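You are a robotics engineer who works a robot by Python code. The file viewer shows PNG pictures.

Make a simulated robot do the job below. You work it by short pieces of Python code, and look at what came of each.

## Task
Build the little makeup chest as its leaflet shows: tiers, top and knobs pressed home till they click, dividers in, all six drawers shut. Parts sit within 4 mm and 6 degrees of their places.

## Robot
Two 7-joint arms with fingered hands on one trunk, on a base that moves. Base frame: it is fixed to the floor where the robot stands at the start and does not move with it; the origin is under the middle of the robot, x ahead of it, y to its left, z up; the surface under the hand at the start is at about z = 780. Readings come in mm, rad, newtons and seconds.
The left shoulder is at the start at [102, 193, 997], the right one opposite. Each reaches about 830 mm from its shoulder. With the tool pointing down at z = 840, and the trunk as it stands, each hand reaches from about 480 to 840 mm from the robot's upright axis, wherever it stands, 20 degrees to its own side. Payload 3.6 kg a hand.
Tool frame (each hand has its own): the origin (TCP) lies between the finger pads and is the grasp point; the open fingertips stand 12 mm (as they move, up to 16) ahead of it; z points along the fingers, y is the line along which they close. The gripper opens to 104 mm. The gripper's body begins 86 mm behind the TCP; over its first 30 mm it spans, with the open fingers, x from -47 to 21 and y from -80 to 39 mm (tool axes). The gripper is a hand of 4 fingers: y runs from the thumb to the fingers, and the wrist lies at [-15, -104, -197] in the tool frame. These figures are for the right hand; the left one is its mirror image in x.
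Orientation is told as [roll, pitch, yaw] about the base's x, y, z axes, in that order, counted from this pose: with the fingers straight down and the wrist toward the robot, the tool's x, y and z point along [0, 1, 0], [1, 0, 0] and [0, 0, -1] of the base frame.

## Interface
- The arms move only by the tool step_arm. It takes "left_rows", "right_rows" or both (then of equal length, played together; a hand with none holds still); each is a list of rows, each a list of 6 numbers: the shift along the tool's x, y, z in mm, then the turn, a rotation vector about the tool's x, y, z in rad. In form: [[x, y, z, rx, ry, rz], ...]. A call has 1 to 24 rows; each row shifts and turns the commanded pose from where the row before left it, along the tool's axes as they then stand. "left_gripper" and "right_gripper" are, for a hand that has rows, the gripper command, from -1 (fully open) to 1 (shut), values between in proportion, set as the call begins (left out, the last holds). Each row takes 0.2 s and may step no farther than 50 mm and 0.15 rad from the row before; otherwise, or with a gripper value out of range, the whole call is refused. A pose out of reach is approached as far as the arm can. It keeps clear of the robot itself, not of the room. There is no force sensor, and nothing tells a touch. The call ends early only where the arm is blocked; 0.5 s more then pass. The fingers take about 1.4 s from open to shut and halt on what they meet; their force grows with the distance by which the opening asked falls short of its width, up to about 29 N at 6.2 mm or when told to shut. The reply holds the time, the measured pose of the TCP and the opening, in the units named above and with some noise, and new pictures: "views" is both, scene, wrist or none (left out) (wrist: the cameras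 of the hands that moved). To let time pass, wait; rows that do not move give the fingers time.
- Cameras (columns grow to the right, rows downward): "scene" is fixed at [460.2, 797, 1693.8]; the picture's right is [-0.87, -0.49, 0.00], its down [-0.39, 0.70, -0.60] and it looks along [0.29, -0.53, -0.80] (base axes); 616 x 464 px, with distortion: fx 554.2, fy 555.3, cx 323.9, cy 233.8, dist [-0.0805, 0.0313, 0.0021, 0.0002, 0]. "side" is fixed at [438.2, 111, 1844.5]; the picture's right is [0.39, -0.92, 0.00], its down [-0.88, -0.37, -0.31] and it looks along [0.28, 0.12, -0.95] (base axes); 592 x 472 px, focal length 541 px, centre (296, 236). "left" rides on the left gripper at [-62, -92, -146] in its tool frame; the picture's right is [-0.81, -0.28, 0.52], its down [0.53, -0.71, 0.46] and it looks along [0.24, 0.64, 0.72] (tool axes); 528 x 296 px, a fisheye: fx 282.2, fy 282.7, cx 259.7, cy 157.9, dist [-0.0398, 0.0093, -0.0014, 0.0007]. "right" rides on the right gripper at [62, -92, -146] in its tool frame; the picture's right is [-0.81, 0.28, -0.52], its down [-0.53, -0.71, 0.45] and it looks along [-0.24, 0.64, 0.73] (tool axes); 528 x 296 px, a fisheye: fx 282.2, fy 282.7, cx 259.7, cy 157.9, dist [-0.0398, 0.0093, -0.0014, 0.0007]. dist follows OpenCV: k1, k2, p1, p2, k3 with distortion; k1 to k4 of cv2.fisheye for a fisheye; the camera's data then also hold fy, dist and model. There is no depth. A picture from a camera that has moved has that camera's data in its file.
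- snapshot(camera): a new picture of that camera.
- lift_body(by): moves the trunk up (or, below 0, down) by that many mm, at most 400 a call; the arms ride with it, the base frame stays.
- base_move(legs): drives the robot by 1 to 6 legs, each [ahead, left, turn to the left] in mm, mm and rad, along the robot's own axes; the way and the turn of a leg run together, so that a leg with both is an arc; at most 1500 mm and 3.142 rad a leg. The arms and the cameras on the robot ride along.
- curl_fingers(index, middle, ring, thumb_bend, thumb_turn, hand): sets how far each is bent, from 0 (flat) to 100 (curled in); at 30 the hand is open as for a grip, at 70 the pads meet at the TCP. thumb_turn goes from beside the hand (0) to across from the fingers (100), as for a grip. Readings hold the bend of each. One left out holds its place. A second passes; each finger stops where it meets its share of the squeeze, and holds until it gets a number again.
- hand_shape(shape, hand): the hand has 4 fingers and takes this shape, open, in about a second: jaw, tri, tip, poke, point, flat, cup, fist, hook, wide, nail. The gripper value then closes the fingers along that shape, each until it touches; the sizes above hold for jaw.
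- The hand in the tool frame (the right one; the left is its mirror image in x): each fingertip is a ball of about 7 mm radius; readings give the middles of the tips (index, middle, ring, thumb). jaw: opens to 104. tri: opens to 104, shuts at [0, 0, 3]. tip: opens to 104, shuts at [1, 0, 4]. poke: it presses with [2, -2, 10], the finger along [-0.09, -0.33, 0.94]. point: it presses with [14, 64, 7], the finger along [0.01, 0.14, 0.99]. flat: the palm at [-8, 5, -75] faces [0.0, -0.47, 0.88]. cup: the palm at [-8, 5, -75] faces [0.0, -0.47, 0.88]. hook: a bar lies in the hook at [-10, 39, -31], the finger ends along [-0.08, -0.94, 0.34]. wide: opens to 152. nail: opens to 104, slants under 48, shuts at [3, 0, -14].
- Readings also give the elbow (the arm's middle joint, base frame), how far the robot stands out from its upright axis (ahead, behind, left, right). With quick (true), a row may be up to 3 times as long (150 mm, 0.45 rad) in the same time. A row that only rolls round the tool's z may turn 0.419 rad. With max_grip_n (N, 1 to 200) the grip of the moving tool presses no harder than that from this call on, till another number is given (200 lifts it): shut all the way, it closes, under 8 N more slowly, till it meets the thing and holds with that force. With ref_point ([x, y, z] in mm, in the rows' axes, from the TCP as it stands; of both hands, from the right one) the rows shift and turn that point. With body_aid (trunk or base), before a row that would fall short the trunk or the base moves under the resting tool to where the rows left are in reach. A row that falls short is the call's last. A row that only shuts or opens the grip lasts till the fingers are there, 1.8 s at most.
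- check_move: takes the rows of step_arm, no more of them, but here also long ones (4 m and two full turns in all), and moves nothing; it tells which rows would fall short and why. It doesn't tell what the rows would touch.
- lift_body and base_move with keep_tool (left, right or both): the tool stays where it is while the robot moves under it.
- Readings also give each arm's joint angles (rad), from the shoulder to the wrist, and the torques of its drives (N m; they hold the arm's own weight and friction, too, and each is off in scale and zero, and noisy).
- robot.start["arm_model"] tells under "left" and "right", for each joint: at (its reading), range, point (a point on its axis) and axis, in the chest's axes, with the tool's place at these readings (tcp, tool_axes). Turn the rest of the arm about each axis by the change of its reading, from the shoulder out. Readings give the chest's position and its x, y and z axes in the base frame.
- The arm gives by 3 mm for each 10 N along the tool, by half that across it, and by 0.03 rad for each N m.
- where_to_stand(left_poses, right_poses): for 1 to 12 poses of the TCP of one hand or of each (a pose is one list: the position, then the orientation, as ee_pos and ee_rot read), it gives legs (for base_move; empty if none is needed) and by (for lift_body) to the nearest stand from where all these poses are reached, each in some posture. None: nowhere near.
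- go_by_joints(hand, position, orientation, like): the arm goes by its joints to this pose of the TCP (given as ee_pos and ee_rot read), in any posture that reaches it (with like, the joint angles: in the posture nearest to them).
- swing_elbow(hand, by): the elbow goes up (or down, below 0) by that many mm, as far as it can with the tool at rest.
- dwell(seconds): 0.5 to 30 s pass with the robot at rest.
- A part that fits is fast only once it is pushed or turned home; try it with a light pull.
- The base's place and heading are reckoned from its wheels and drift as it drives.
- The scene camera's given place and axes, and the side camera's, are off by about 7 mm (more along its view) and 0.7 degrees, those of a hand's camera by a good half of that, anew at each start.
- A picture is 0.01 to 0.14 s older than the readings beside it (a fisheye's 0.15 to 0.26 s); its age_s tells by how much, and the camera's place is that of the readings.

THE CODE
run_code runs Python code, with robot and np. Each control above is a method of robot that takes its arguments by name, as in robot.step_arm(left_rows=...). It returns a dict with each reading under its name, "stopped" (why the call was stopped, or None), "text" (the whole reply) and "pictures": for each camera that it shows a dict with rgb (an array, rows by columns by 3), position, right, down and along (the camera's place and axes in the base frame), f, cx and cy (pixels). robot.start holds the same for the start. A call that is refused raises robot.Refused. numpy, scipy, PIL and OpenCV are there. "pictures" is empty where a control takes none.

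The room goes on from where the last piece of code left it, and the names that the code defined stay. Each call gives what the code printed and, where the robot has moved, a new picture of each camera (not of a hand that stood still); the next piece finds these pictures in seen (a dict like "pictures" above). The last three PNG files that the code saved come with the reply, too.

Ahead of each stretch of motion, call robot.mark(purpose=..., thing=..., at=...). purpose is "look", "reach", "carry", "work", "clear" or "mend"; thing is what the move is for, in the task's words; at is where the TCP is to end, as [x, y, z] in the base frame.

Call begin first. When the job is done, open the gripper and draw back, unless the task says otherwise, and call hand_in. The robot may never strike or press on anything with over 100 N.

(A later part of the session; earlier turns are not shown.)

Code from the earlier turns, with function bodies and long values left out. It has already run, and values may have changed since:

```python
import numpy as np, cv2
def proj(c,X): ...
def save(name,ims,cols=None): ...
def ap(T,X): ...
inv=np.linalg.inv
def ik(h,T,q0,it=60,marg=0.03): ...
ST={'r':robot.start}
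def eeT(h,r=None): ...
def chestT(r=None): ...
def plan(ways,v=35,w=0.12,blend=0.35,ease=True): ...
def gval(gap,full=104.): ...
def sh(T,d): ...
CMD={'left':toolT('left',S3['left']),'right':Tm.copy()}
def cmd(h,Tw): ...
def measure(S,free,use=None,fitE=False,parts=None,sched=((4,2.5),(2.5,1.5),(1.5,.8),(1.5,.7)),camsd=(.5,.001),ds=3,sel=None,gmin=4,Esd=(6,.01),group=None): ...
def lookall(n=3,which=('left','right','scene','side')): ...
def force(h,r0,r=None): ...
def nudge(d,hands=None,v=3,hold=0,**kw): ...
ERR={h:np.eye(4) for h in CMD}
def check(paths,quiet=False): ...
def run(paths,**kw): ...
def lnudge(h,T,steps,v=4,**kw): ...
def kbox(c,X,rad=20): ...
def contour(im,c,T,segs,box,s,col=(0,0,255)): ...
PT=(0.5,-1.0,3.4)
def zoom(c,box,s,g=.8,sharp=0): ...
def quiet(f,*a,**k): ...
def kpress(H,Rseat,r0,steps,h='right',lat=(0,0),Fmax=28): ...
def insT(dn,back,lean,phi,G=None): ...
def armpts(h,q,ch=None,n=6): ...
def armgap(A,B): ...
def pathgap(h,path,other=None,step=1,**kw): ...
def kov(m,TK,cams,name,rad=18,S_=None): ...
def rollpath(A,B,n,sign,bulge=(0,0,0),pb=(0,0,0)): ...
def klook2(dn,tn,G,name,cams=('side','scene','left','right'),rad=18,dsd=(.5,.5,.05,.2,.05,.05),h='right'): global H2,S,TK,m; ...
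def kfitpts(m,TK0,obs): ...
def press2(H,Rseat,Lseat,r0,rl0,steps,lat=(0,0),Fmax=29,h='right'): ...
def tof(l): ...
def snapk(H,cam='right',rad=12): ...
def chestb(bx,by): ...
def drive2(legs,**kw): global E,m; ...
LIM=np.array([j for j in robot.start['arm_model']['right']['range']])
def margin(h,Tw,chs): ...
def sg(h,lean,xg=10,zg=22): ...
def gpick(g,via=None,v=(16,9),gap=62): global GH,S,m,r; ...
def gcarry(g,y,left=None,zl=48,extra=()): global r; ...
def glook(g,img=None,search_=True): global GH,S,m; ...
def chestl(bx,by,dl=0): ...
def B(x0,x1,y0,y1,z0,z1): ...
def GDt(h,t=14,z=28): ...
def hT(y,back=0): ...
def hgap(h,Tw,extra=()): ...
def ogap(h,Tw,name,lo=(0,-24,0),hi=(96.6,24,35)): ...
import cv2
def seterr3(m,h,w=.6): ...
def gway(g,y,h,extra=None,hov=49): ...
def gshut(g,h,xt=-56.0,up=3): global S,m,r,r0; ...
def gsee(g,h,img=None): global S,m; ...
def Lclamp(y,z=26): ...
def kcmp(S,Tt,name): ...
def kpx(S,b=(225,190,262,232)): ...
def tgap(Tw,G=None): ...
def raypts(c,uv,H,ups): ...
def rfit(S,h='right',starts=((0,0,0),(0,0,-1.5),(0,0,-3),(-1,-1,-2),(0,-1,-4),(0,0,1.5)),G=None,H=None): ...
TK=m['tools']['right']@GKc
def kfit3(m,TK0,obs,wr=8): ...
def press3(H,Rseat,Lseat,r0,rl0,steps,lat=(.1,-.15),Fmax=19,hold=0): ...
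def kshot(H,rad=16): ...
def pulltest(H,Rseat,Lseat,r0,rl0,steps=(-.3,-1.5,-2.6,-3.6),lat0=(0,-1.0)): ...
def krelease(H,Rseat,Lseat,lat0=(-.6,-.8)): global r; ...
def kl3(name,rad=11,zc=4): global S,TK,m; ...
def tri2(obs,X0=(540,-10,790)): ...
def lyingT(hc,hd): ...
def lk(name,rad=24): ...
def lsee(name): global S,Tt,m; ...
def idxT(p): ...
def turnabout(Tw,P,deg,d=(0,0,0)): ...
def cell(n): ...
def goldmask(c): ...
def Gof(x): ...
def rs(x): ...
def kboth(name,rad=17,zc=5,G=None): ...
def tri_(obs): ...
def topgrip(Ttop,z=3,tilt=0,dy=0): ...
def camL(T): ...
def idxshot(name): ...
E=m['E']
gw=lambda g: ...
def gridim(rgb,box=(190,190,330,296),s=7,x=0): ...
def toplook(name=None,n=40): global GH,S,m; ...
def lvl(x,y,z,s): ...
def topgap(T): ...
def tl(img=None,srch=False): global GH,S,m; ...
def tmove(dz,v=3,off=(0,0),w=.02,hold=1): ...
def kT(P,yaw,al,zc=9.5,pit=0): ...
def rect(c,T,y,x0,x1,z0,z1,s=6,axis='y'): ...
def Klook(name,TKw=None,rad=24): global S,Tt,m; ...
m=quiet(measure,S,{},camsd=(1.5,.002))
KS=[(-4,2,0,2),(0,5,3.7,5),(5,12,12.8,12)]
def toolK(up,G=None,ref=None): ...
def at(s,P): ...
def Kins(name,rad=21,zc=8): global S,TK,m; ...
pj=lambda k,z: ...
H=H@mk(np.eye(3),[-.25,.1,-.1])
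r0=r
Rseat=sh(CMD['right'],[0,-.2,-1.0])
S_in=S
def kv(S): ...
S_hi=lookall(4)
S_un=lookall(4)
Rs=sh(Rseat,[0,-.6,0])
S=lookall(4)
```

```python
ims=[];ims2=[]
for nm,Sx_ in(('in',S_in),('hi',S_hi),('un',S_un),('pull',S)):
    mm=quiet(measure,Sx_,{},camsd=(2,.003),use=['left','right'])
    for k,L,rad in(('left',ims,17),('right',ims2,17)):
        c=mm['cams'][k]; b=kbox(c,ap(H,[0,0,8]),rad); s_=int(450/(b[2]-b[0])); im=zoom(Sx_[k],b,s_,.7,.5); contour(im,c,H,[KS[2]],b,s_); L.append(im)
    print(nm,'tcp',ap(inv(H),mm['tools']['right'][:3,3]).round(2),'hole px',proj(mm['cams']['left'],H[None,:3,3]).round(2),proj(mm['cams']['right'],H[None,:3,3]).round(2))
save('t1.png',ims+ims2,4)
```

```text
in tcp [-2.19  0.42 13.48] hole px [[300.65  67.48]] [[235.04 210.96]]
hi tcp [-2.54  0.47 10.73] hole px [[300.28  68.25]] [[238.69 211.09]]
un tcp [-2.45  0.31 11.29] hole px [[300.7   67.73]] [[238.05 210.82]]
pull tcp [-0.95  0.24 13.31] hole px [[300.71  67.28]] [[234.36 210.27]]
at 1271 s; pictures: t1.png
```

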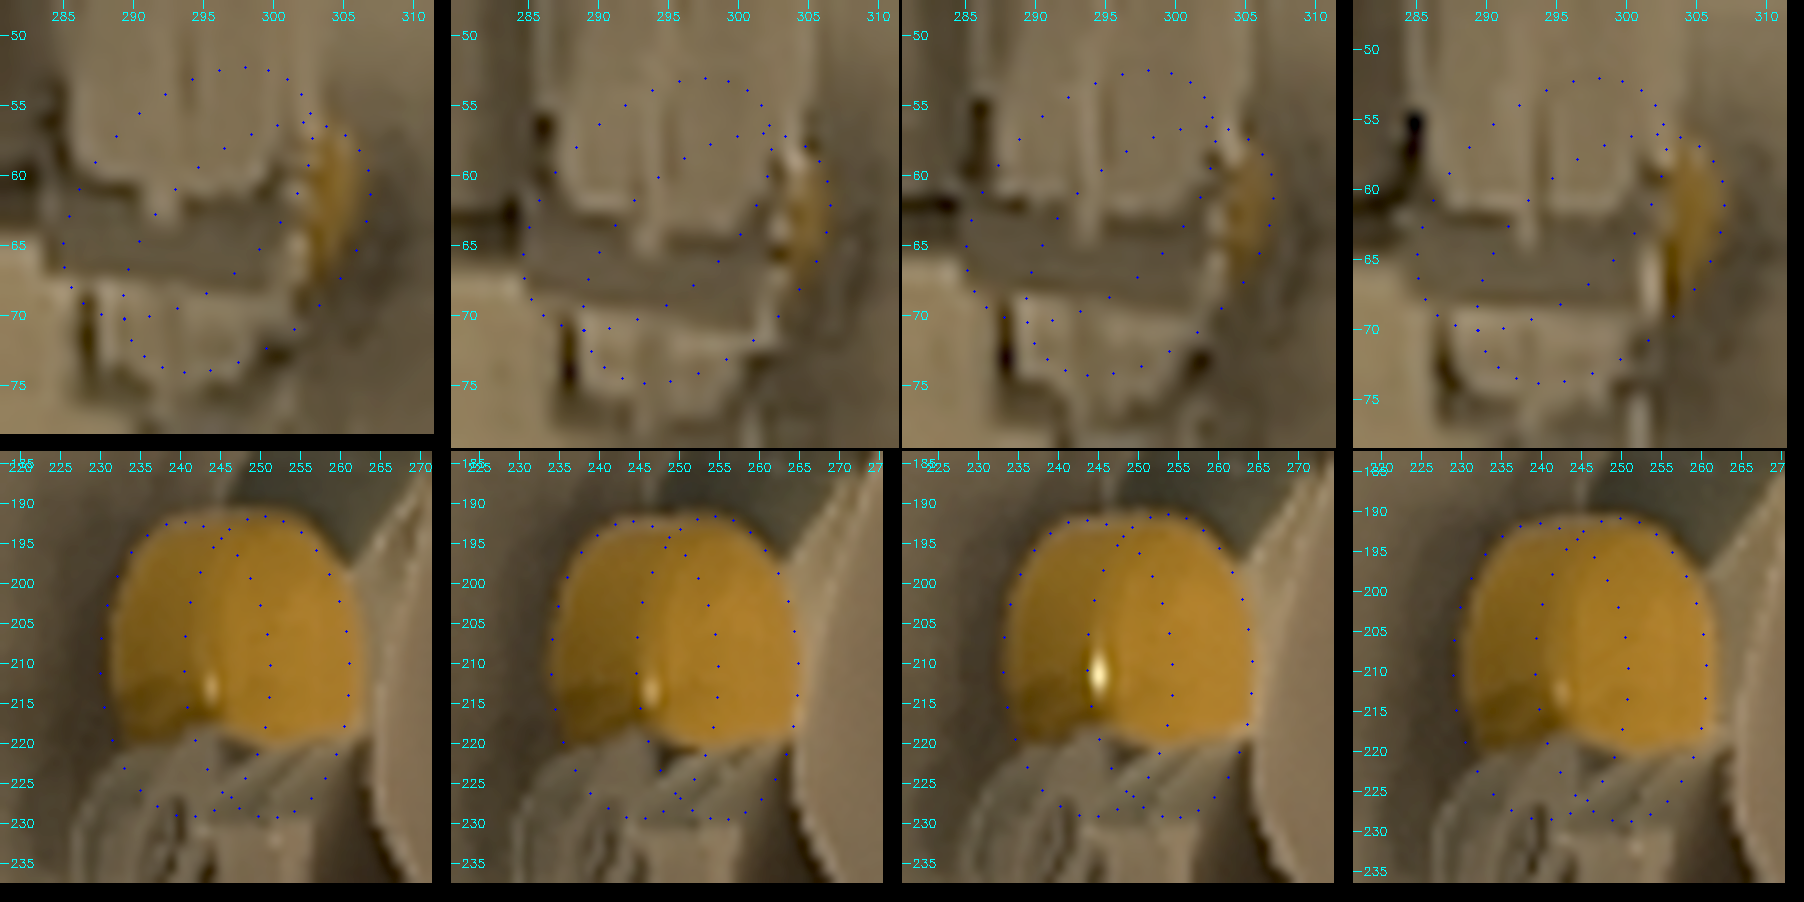

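```python
S_p1=S
Rs=sh(Rseat,[-.5,-.6,0])
r=kpress(H,Rs,r0,((-2.8,None),),Fmax=40)
r=run({'right':[CMD['right']]},show=False); print(force('right',r0).round(1))
S=lookall(6); ims=[];ims2=[]
for nm,Sx_ in(('un',S_un),('pull1',S_p1),('pull2',S)):
    mm=quiet(measure,Sx_,{},camsd=(2,.003),use=['left','right'])
    for k,L,rad in(('left',ims,17),('right',ims2,17)):
        c=mm['cams'][k]; b=kbox(c,ap(H,[0,0,8]),rad); s_=int(520/(b[2]-b[0])); im=zoom(Sx_[k],b,s_,.7,.5); contour(im,c,H,[KS[2]],b,s_); L.append(im)
    print(nm,'tcp',ap(inv(H),mm['tools']['right'][:3,3]).round(2))
save('t2.png',ims+ims2,3)
```

```text
a -2.8 F [-0.4  0.   0. ] tcp in hole frame [-3.6 -0.6 17.2] gap 20.2 [1.6, 15.8, 3.6] [-0.7, -15.9, 2.8]
[ 1.   1.1 -2. ]
un tcp [-2.45  0.31 11.29]
pull1 tcp [-0.95  0.24 13.31]
pull2 tcp [-2.24 -0.26 16.42]
at 1272 s; pictures: scene, right, side, t2.png
```

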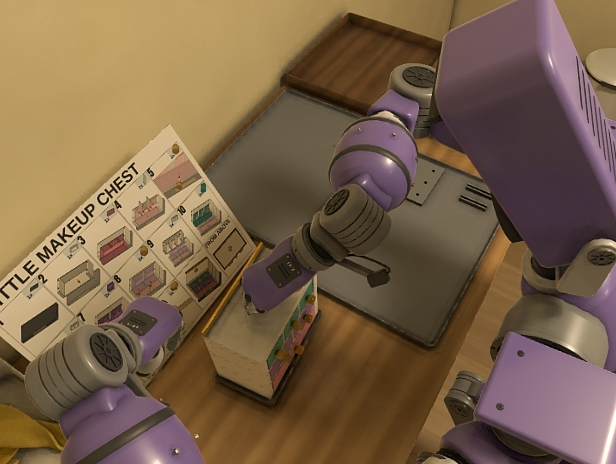

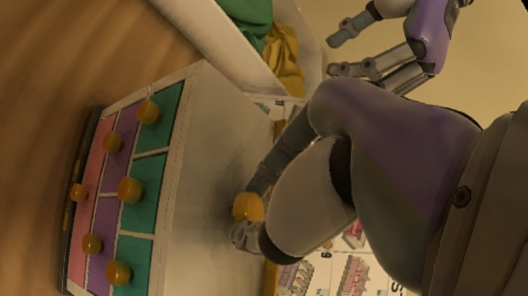

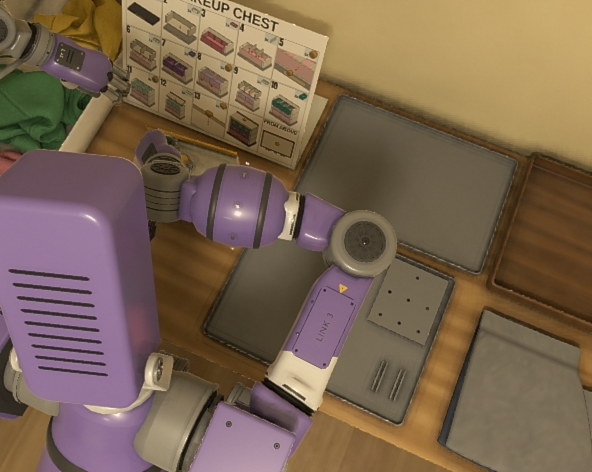

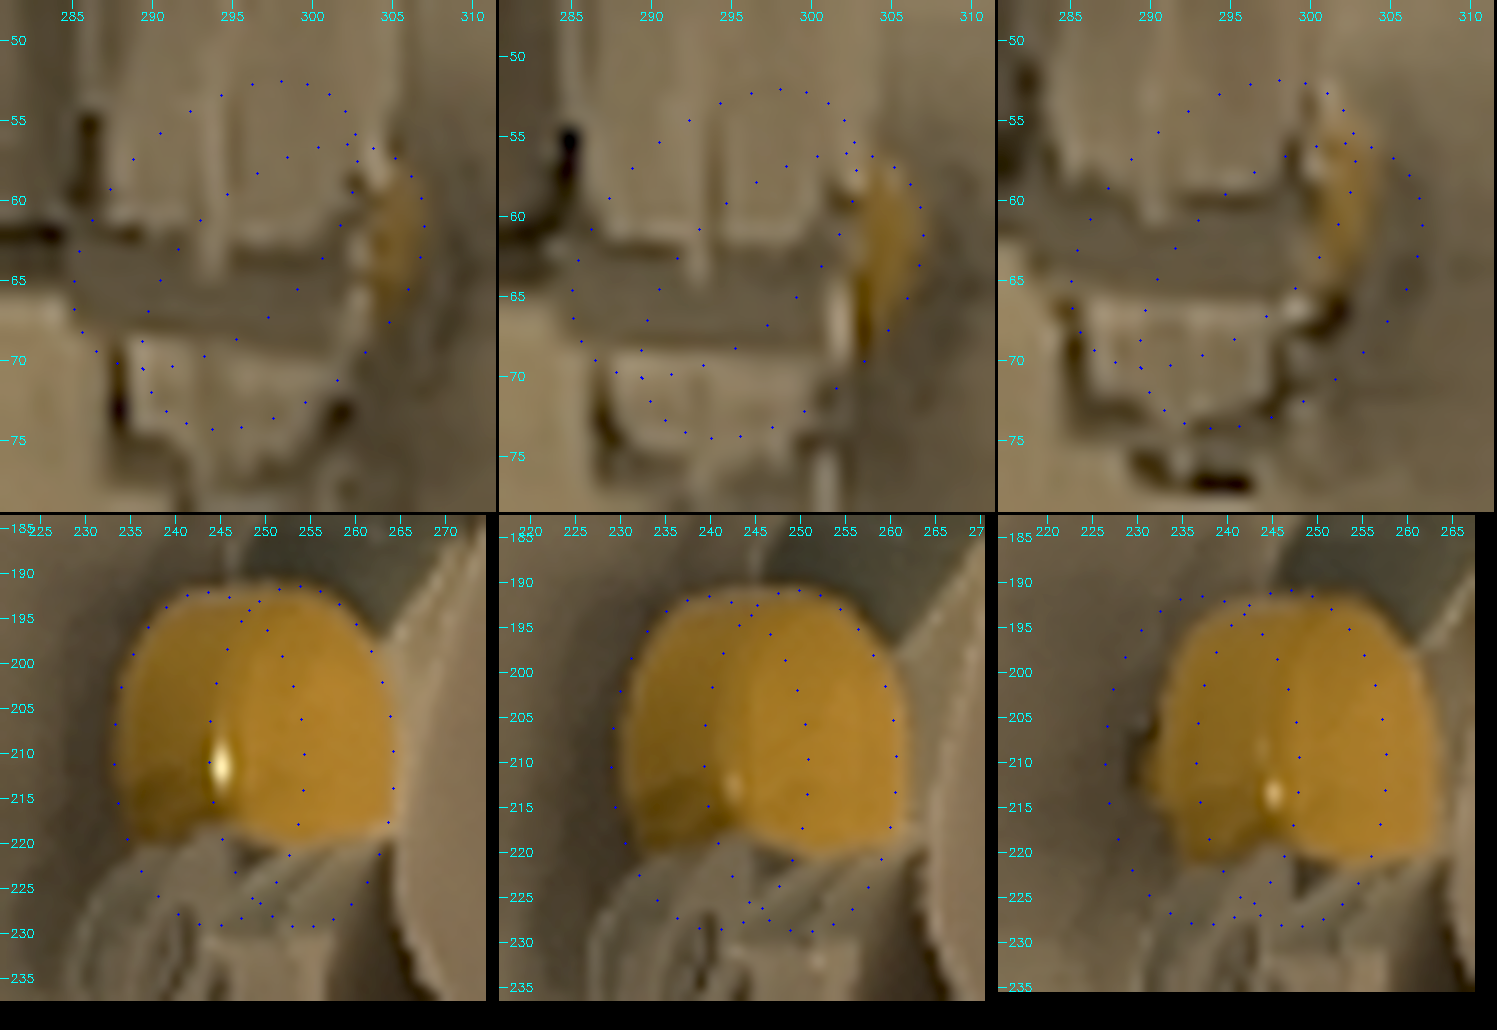

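```python
robot.mark(purpose='mend',thing='big knob that the pull freed: lift it clear and press it home again',at=sh(E@CMD['right'],[0,0,6])[:3,3].round().tolist())
r=lnudge('right',H,[[0,0,6.5]],v=2.5,hold=2,show=False,max_grip_n=9); print(r['right_finger_gap'],r['right_fingertips'],force('right',r0).round(1))
Kins('t1.png',22,12)
```

```text
18.9 [[0.7, 15.4, 4.1], [-8.5, -1.2, -58.8], [-24.4, -5.0, -65.9], [-1.5, -15.7, 3.6]] [ 0.8  0.8 -1.1]
tip [-1.18  0.53  5.98] axis [0.02 0.   1.  ] ee [-1.12  1.45  8.11]
at 1273 s; pictures: scene, right, side, t1.png
```

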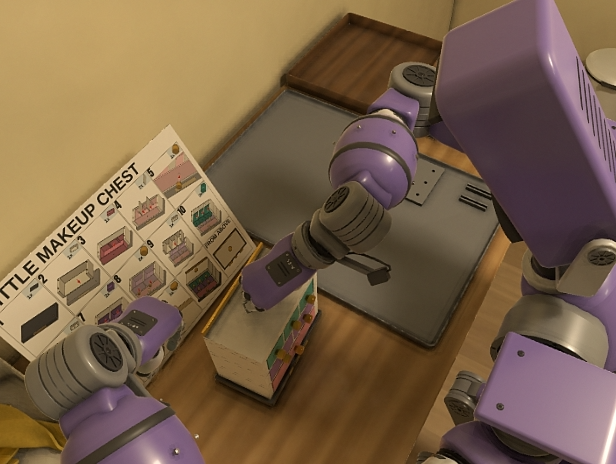

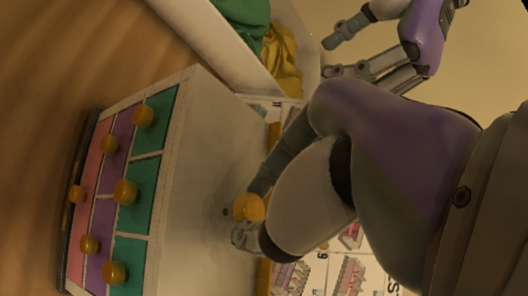

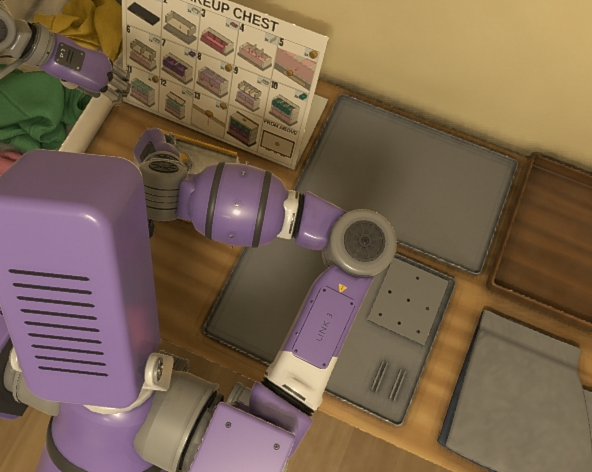

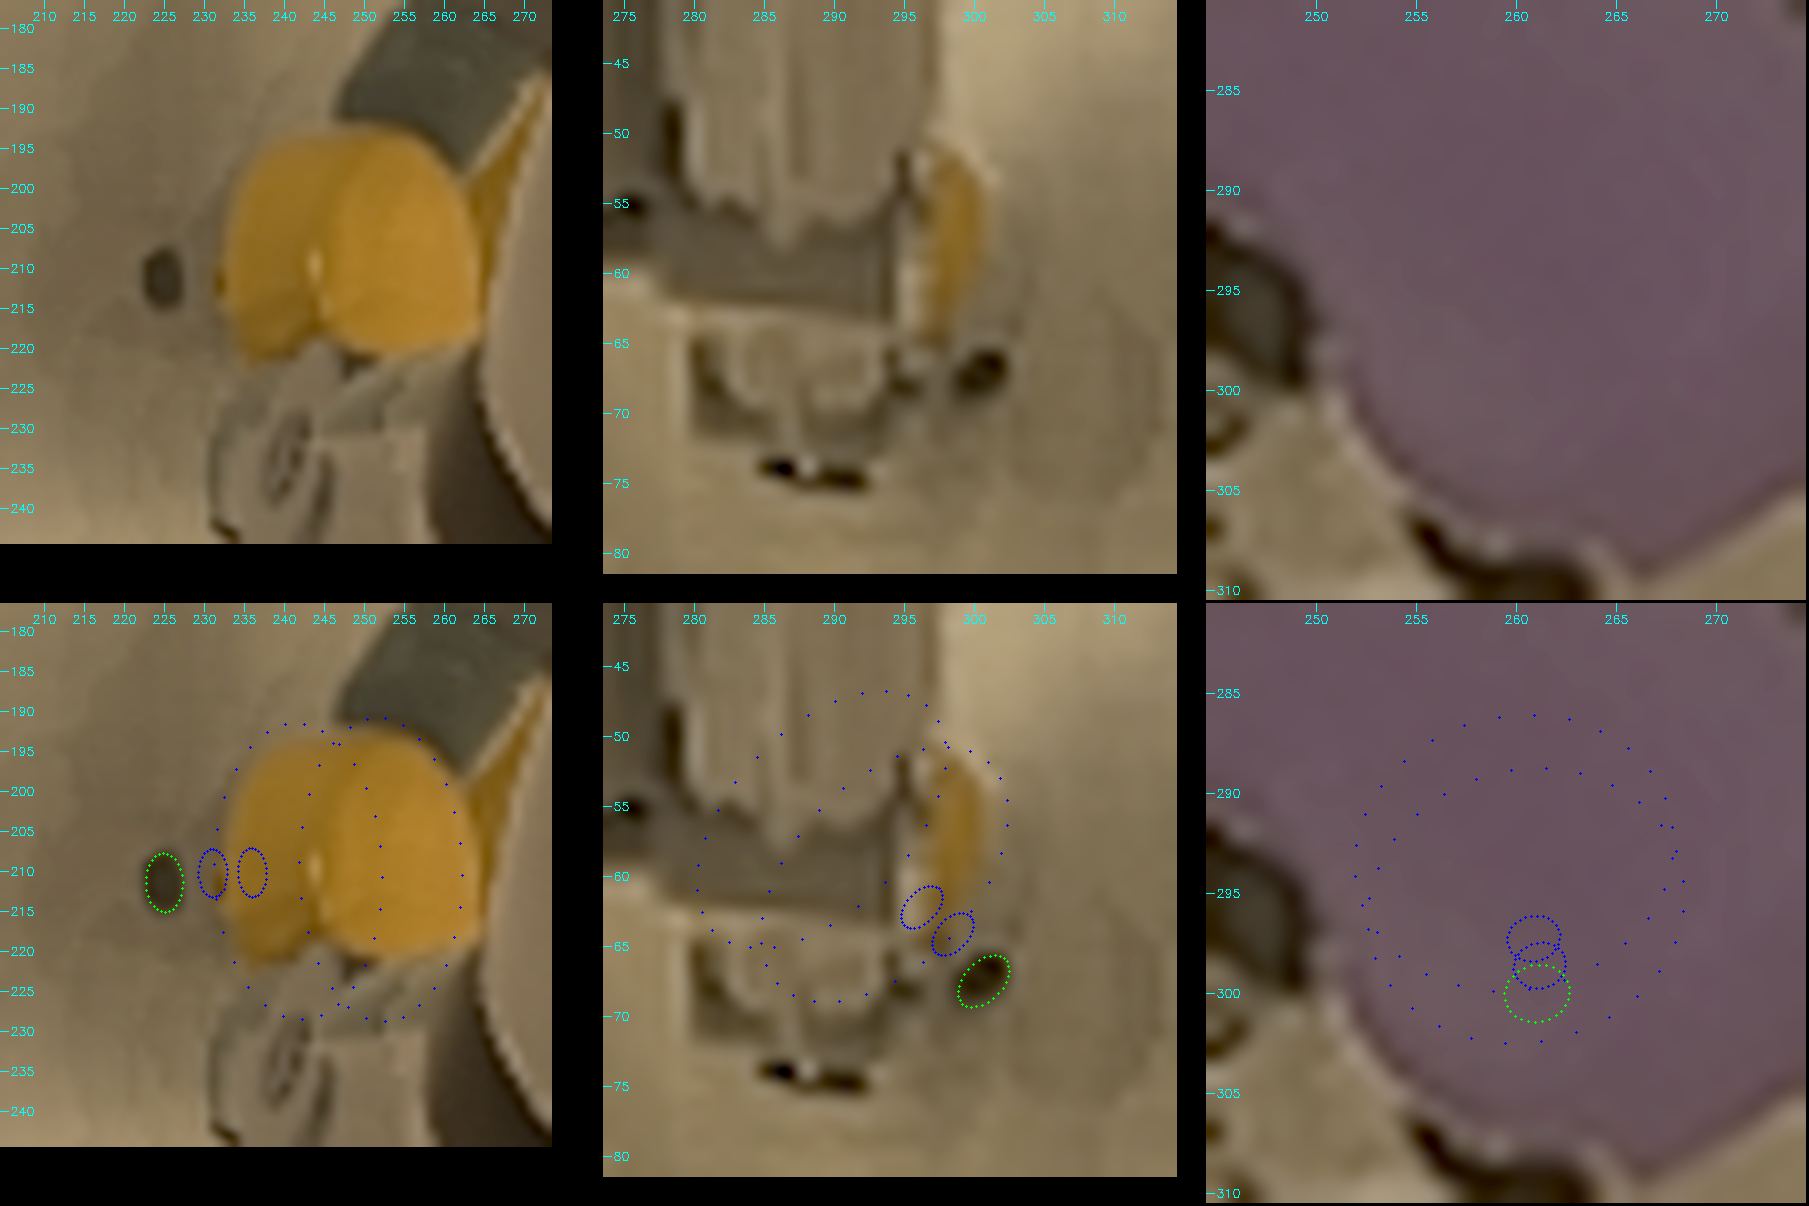

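```python
obs=[('right',-4,pj('right',-4)+[1.9,1.5],1),('right',5,pj('right',5)+[1.5,1.4],1),('right',12.8,pj('right',12.8)+[2.0,1.4],1),('left',-4,pj('left',-4)+[-1.4,.5],.8),('left',5,pj('left',5)+[-1.3,.7],.8)]
TKn=kfit3(m,TK,obs); tp=ap(inv(H)@TKn,[0,0,-4]); print('tip',tp.round(2),'axis',(inv(H)@TKn)[:3,2].round(3))
GKc=inv(m['tools']['right'])@TKn
r=lnudge('right',H,[[-tp[0],-tp[1]+.3,-(tp[2]-2.2)]],v=2,hold=2,show=False); r0=r
Kins('t2.png',18,8)
```

```text
res [-0.2 -0.1  0.3  0.  -0.2 -0.  -0.1  0.  -0.2 -0.1 -0.   0.   0.3 -0.1  0. ]
tip [ 0.5  -0.12  6.26] axis [0.02 0.01 1.  ]
tip [ 0.56 -0.03  1.86] axis [0.02 0.01 1.  ] ee [ 0.7  -0.93  2.47]
at 1274 s; pictures: scene, right, side, t2.png
```

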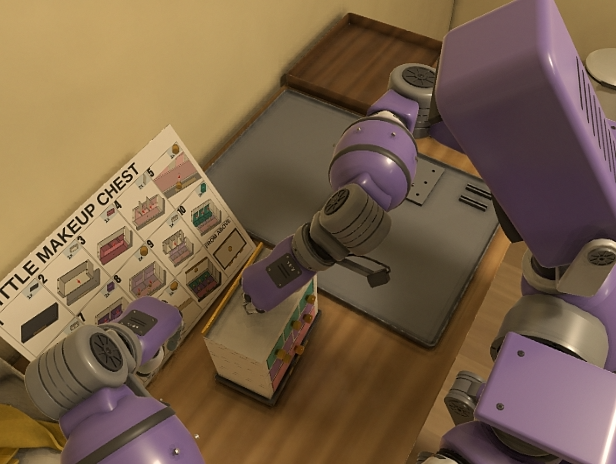

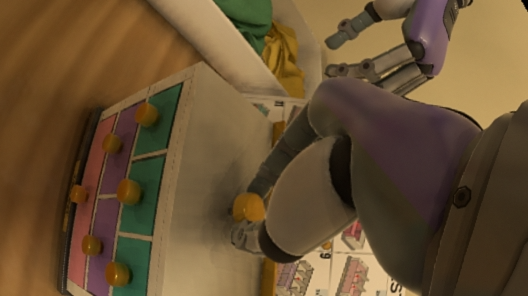

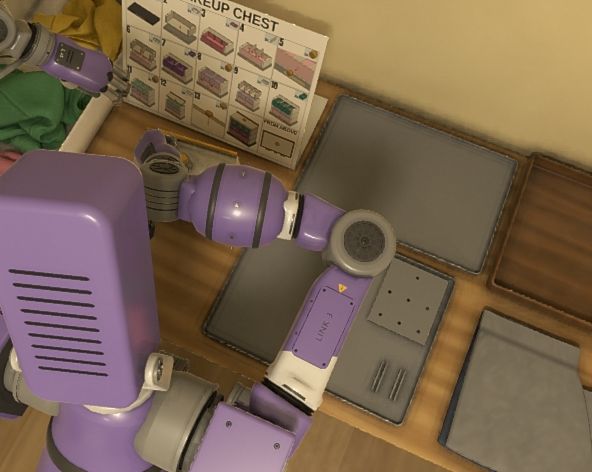

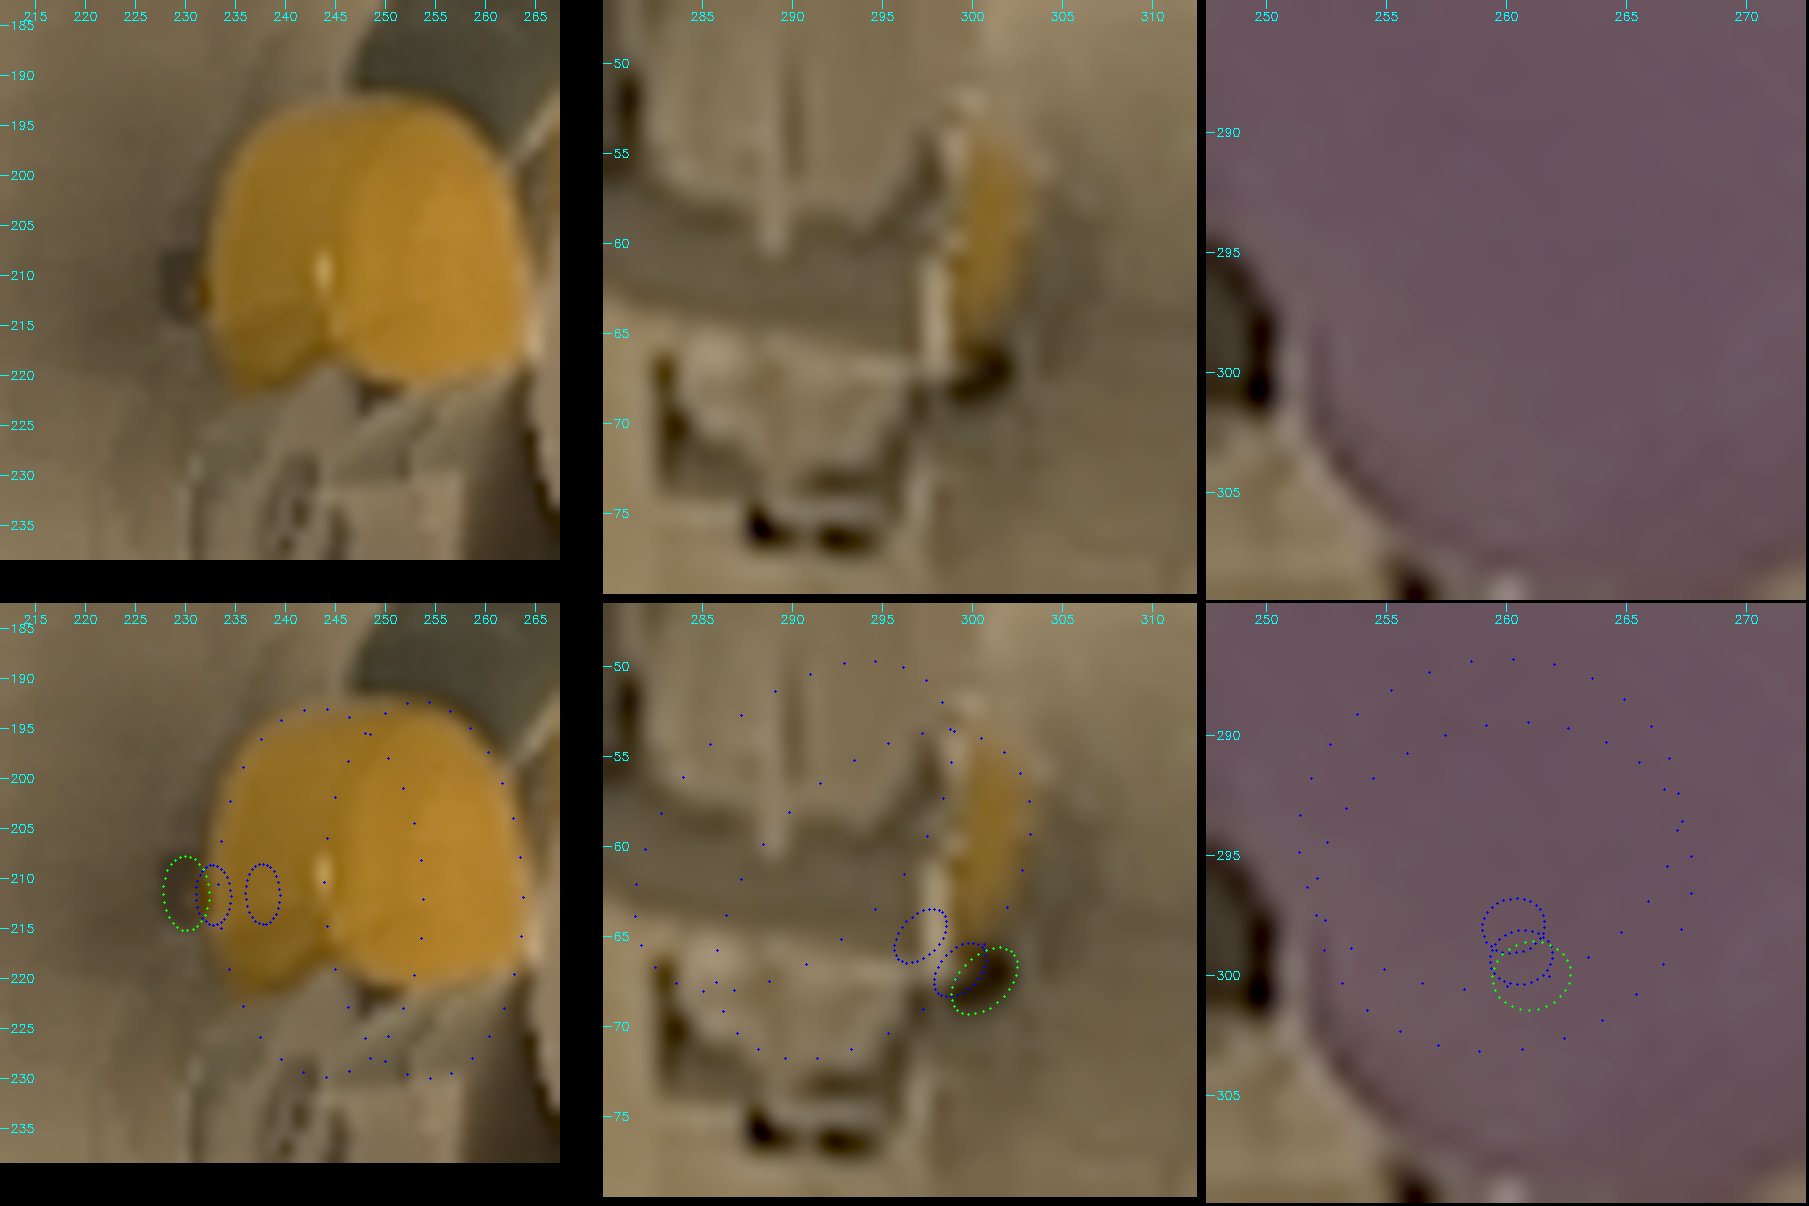

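```python
def kheight(S):
    mm=quiet(measure,S,{},camsd=(2,.003),use=['left','right']); c=mm['cams']['right']; im=S['right']['frgb'].astype(float)
    g=(im[...,0]-im[...,2])/(im[...,0]+1); t=np.linspace(0,2*np.pi,200); out=[]
    lo=proj(c,ap(H,np.c_[12*np.cos(t),12*np.sin(t),np.full(200,5.)])); hi=proj(c,ap(H,np.c_[12*np.cos(t),12*np.sin(t),np.full(200,12.8)]))
    for P,sg in((lo,-1),(hi,1)):
        side=P[sg*(P[:,0]-P[:,0].mean())>0]; side=side[np.argsort(side[:,1])]; d=[]
        for v in(201,202,203,204,205,216,217) if sg<0 else (201,203,205,207,209):
            u0=np.interp(v,side[:,1],side[:,0]); us=np.arange(u0-4,u0+6,.1); prof=np.interp(us,np.arange(528),g[v]); gr=-sg*np.gradient(cv2.GaussianBlur(prof[:,None],(0,0),5)[:,0]); d.append(us[gr.argmax()]-u0)
        out.append(np.median(d))
    return np.round(out,2),round(np.mean(out)/1.25,2),ap(inv(H),mm['tools']['right'][:3,3]).round(2)
for nm,Sx_ in(('in',S_in),('hi',S_hi),('un',S_un),('pull1',S_p1)): print(nm,kheight(Sx_))
robot.mark(purpose='work',thing='press the big knob into the top',at=sh(E@CMD['right'],[0,0,-6])[:3,3].round().tolist())
r=lnudge('right',H,[[-.4,0,-4.4]],v=1.5,hold=1,show=False); print('fed',force('right',r0).round(1),kheight(lookall(5)))
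Rseat=sh(CMD['right'],[0,0,-1.0])
for a,g in((1.2,11),(3,None),(6,19)):
    r=kpress(H,Rseat,r0,((a,g),)); print('   height',kheight(lookall(5)))
```

```text
in (array([-0.6,  2. ]), np.float64(0.56), array([-2.19,  0.42, 13.48]))
hi (array([-1.5,  0.3]), np.float64(-0.48), array([-2.54,  0.47, 10.73]))
un (array([-1.3,  0.4]), np.float64(-0.36), array([-2.45,  0.31, 11.29]))
pull1 (array([-0.3,  2.4]), np.float64(0.84), array([-0.95,  0.24, 13.31]))
fed [-0.2 -0.6 -0.3] (array([0.9, 2.9]), np.float64(1.52), array([-3.49, -0.09, 14.28]))
a 1.2 F [-0.7 -1.  -2.2] tcp in hole frame [-3.2  1.1 13.3] gap 19.1 [0.4, 17.2, 4.0] [-1.3, -15.9, 1.7]
   height (array([-0.1,  1.3]), np.float64(0.48), array([-2.78, -0.06, 12.49]))
a 3 F [-0.5 -2.6 -3.3] tcp in hole frame [-2.5 -0.2 12.4] gap 19.2 [0.4, 17.2, 4.0] [-1.3, -15.9, 1.7]
   height (array([-1.2,  0.5]), np.float64(-0.28), array([-2.87,  0.06, 11.72]))
a 6 F [  4.5  -1.6 -11.5] tcp in hole frame [-4.5  3.3 13.5] gap 17.9 [7.5, 11.0, 3.4] [-12.2, -13.0, 1.4]
   height (array([-2.5, -1. ]), np.float64(-1.4), array([-2.46,  2.69, 14.51]))
at 1277 s; pictures: scene, right, side
```

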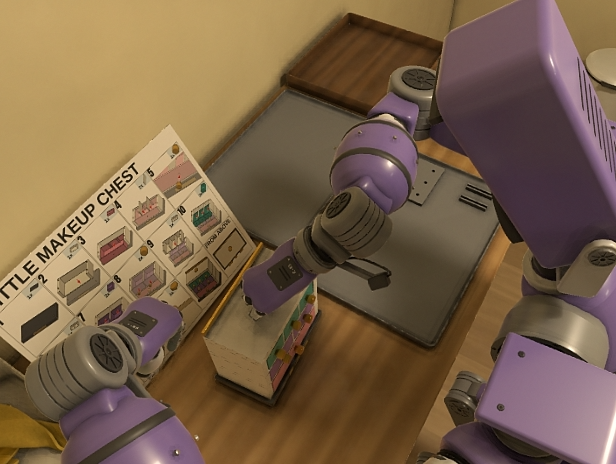

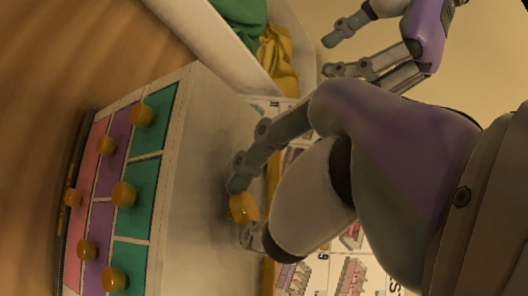

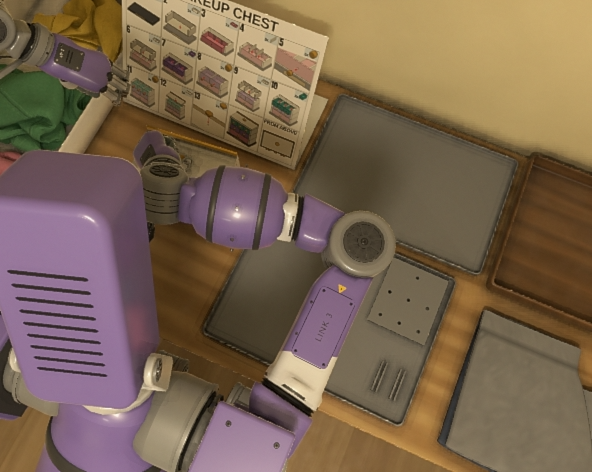

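```python
import inspect
S=lookall(5); print(kheight(S)); r=ST['r']
print(r['right_fingertips'],r['right_finger_gap'],force('right',r0))
print('cmd',ap(inv(H),(E@CMD['right'])[:3,3]).round(1),'Rseat',ap(inv(H),(E@Rseat)[:3,3]).round(1),'ee',ap(inv(H),(E@eeT('right'))[:3,3]).round(1))
m=quiet(measure,S,{},camsd=(2,.003))
ims=[]
for k in('right','left','scene','side'):
    c=m['cams'][k]; b=kbox(c,ap(H,[0,0,12]),45); s_=int(640/(b[2]-b[0])); ims.append(zoom(S[k],b,s_,.7,.5))
save('a.png',ims,2)
print(PT,KS,H)
print({k:v for k,v in r.items() if k.startswith('right')})
```

```text
(array([-2.7, -0.9]), np.float64(-1.44), array([-2.4 ,  2.68, 14.48]))
[[7.5, 11.0, 3.4], [-8.5, -1.2, -58.8], [-24.4, -5.0, -65.9], [-12.2, -13.0, 1.4]] 17.9 [  4.5   -1.59 -11.52]
cmd [-2.4  1.1  8.9] Rseat [-2.4  1.1 14.9] ee [-4.5  3.3 13.5]
(0.5, -1.0, 3.4) [(-4, 2, 0, 2), (0, 5, 3.7, 5), (5, 12, 12.8, 12)] [[  1.    -0.08   0.   759.29]
 [  0.08   1.    -0.   463.89]
 [  0.     0.     1.   944.46]
 [  0.     0.     0.     1.  ]]
{'right_ee_pos': [754.6, 468.5, 958.0], 'right_ee_rot': [-0.523, -0.012, 1.233], 'right_finger_gap': 17.9, 'right_shape': 'tip', 'right_bend': [69.0, 100.0, 100.0, 64.0, 100.0], 'right_fingertips': [[7.5, 11.0, 3.4], [-8.5, -1.2, -58.8], [-24.4, -5.0, -65.9], [-12.2, -13.0, 1.4]], 'right_joint angles': [2.154, 0.18, -1.443, 2.004, 0.874, -1.368, 0.456], 'right_joint torques': [10.19, 3.14, 2.75, -1.23, -0.07, -0.76, -0.04], 'right_elbow': [683.4, 114.3, 1099.2], "right joints allow a turn about the tool's z of": [1.745, -2.094]}
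at 1277 s; pictures: a.png
```

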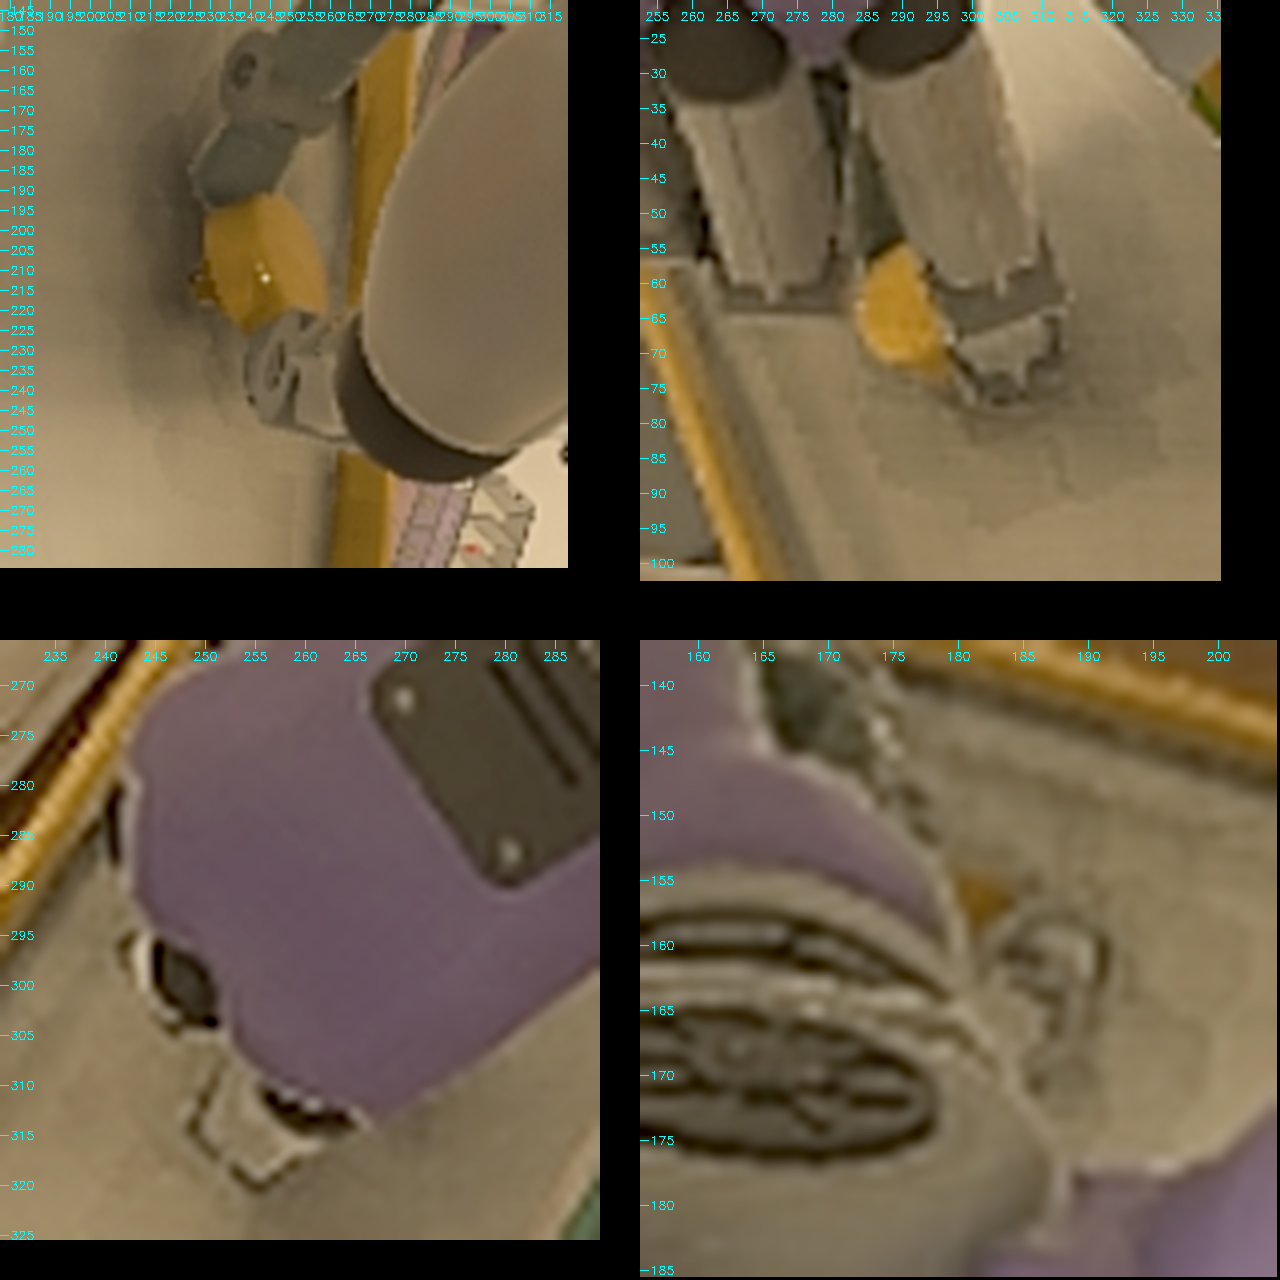

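```python
Tt=m['tools']['right']
for i in (0,3): print('tip',i,ap(inv(H)@Tt,r['right_fingertips'][i]).round(1), ap(inv(H)@E@eeT('right'),r['right_fingertips'][i]).round(1))
print((inv(H)@Tt).round(2))
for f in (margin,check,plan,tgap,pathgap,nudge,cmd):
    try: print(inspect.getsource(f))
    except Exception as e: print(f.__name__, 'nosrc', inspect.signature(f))
print([ (j['range']) for j in robot.start['arm_model']['right']['joints']] if 'joints' in robot.start['arm_model']['right'] else robot.start['arm_model']['right'])
```

```text
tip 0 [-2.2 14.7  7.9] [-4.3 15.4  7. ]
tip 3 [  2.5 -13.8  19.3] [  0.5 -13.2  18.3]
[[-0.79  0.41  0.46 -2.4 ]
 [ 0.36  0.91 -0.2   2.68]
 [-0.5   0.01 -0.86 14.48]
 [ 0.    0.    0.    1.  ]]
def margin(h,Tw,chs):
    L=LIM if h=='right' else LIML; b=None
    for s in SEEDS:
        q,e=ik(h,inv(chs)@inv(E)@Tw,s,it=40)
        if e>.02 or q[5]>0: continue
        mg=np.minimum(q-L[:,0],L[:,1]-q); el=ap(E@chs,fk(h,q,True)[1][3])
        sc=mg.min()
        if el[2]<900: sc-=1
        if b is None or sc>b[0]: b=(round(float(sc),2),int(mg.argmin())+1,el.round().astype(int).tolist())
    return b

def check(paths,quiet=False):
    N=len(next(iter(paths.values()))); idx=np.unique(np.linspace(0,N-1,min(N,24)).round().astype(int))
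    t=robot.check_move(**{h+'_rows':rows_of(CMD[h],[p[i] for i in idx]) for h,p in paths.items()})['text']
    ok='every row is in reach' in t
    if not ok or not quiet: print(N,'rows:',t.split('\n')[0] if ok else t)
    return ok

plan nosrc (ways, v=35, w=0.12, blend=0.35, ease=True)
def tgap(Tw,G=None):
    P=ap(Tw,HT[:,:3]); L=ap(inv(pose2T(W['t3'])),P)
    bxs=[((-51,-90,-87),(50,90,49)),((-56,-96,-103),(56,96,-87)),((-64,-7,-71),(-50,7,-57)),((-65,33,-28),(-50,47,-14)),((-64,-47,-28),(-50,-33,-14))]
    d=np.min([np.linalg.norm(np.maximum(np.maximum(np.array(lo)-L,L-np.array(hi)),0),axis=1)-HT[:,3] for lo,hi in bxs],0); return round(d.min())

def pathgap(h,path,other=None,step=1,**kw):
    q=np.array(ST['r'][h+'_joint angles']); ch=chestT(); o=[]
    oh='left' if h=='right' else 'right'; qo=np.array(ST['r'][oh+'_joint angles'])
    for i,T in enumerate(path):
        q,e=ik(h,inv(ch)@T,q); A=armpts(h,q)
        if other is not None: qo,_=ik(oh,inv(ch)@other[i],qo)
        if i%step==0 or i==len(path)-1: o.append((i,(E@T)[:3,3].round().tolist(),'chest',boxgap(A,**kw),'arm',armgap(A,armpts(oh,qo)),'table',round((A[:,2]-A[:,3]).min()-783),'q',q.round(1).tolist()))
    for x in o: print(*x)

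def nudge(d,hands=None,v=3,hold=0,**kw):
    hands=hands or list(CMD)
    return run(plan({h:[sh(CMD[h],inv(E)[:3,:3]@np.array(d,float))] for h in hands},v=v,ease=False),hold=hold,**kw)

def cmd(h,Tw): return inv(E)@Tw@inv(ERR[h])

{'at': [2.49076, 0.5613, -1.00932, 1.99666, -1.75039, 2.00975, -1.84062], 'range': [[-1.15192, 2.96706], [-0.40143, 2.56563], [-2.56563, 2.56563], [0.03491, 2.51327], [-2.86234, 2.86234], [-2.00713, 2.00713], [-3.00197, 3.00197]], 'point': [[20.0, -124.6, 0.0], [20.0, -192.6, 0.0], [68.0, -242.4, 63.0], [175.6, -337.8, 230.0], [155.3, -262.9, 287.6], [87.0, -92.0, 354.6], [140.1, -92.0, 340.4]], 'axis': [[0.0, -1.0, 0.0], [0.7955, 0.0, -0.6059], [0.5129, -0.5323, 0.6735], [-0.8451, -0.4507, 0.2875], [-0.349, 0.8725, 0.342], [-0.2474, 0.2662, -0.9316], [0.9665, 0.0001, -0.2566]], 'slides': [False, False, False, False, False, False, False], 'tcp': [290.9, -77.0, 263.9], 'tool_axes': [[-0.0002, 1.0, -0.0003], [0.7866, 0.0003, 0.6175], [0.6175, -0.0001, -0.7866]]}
at 1277 s; pictures: none, as the robot has not moved
```

```python
q0=np.array(ST['r']['right_joint angles']); ch=chestT(); ql=np.array(ST['r']['left_joint angles'])
for yaw in (70,55,40,25):
  for al in (-30,-20,-10,0):
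    Tw=kT(H[:3,3],yaw,al,zc=20); q,e=ik('right',inv(ch)@cmd('right',Tw),q0)
    A=armpts('right',q); mg=np.minimum(q-LIM[:,0],LIM[:,1]-q)
    print(yaw,al,'e',round(e,3),'mg',mg.min().round(2),mg.argmin()+1,q.round(2),'armgap',armgap(A,armpts('left',ql)),'xmax',(A[:,0]+A[:,3]).max().round())
print(ERR['right'].round(3))
```

```text
70 -30 e 0.0 mg 0.54 4 [ 2.17  0.18 -1.43  1.97  0.91 -1.38  0.43] armgap (57, 16, 16) xmax 790.0
70 -20 e 0.0 mg 0.61 2 [ 2.14  0.21 -1.36  1.9   1.07 -1.31  0.37] armgap (54, 16, 16) xmax 795.0
70 -10 e 0.0 mg 0.63 2 [ 2.11  0.23 -1.31  1.81  1.24 -1.26  0.31] armgap (53, 16, 16) xmax 802.0
70 0 e 0.0 mg 0.64 2 [ 2.08  0.24 -1.26  1.71  1.4  -1.24  0.23] armgap (54, 16, 16) xmax 812.0
55 -30 e 0.001 mg 0.43 6 [ 2.19  0.07 -1.44  1.92  0.86 -1.58  0.67] armgap (52, 16, 16) xmax 799.0
55 -20 e 0.0 mg 0.51 6 [ 2.15  0.13 -1.37  1.88  0.97 -1.49  0.64] armgap (53, 16, 16) xmax 803.0
55 -10 e 0.0 mg 0.58 2 [ 2.11  0.18 -1.31  1.84  1.08 -1.41  0.61] armgap (55, 16, 16) xmax 810.0
55 0 e 0.0 mg 0.62 2 [ 2.06  0.22 -1.25  1.79  1.21 -1.34  0.57] armgap (60, 16, 16) xmax 819.0
40 -30 e 0.0 mg 0.24 6 [ 2.2  -0.05 -1.45  1.81  0.84 -1.76  0.86] armgap (50, 16, 16) xmax 807.0
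40 -20 e 0.0 mg 0.33 6 [ 2.16  0.03 -1.38  1.83  0.91 -1.68  0.87] armgap (55, 16, 16) xmax 810.0
40 -10 e 0.001 mg 0.43 6 [ 2.11  0.11 -1.31  1.83  0.98 -1.58  0.88] armgap (60, 16, 16) xmax 817.0
40 0 e 0.001 mg 0.52 6 [ 2.05  0.18 -1.25  1.83  1.05 -1.48  0.88] armgap (67, 16, 16) xmax 824.0
25 -30 e 0.0 mg 0.08 6 [ 2.2  -0.15 -1.46  1.66  0.85 -1.93  1.01] armgap (52, 16, 16) xmax 813.0
25 -20 e 0.001 mg 0.16 6 [ 2.16 -0.06 -1.38  1.73  0.88 -1.85  1.07] armgap (59, 16, 16) xmax 817.0
25 -10 e 0.0 mg 0.25 6 [ 2.11  0.03 -1.32  1.79  0.92 -1.76  1.11] armgap (68, 16, 16) xmax 821.0
25 0 e 0.0 mg 0.36 6 [ 2.05  0.11 -1.25  1.84  0.95 -1.65  1.14] armgap (76, 16, 16) xmax 826.0
[[ 1.   0.   0.   0.6]
 [ 0.   1.   0.  -0.5]
 [ 0.   0.   1.   1.3]
 [ 0.   0.   0.   1. ]]
at 1277 s; pictures: none, as the robot has not moved
```

```python
Tup=kT(H[:3,3],70,0,zc=25.5)
robot.mark(purpose='mend',thing='big knob',at=(Tup[:3,3]).round().tolist())
r=kpress(H,Rseat,r0,((1.0,None),))
T0=CMD['right'].copy()
p=plan({'right':[sh(T0,[0,0,6]),cmd('right',Tup)]},v=14,w=.075)
p['right']=[T0,T0]+p['right']; print(len(p['right']))
r=run(p,grip={'right':gval(44)},max_grip_n=200,hold=2,show=False)
print(r['right_fingertips'],r['right_finger_gap'])
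S=lookall(6); m=quiet(measure,S,{},camsd=(2,.003)); Tt=m['tools']['right']; print((inv(H)@Tt).round(2),(inv(H)@E@eeT('right')).round(2))
ims=[]
for k in('right','left','scene','side'):
    c=m['cams'][k]; b=kbox(c,ap(H,[0,0,12]),32); s_=int(640/(b[2]-b[0])); im=zoom(S[k],b,s_,.7,.5); ims.append(im)
for i,k in enumerate(('right','left')):
    c=m['cams'][k]; b=kbox(c,ap(H,[0,0,12]),32); s_=int(640/(b[2]-b[0])); im=ims[i].copy(); contour(im,c,H,KS[1:],b,s_); ims.append(im)
save('a.png',[ims[0],ims[1],ims[2],ims[4],ims[5],ims[3]],3)
```

```text
a 1.0 F [-2.4 -1.7 -4.6] tcp in hole frame [-4.   1.8 14.9] gap 19.6 [6.7, 10.0, 2.1] [-14.6, -10.7, 0.9]
11
[[0.2, 28.7, 4.1], [-6.8, -4.2, -47.6], [-25.0, -7.2, -55.9], [1.1, -30.0, 3.2]] 44.5
[[-0.91  0.41  0.    0.87]
 [ 0.41  0.91  0.    0.36]
 [-0.    0.   -1.   28.23]
 [ 0.    0.    0.    1.  ]] [[-0.91  0.41  0.    0.56]
 [ 0.41  0.91  0.   -0.5 ]
 [-0.    0.   -1.   29.24]
 [ 0.    0.    0.    1.  ]]
at 1282 s; pictures: scene, right, side, a.png
```

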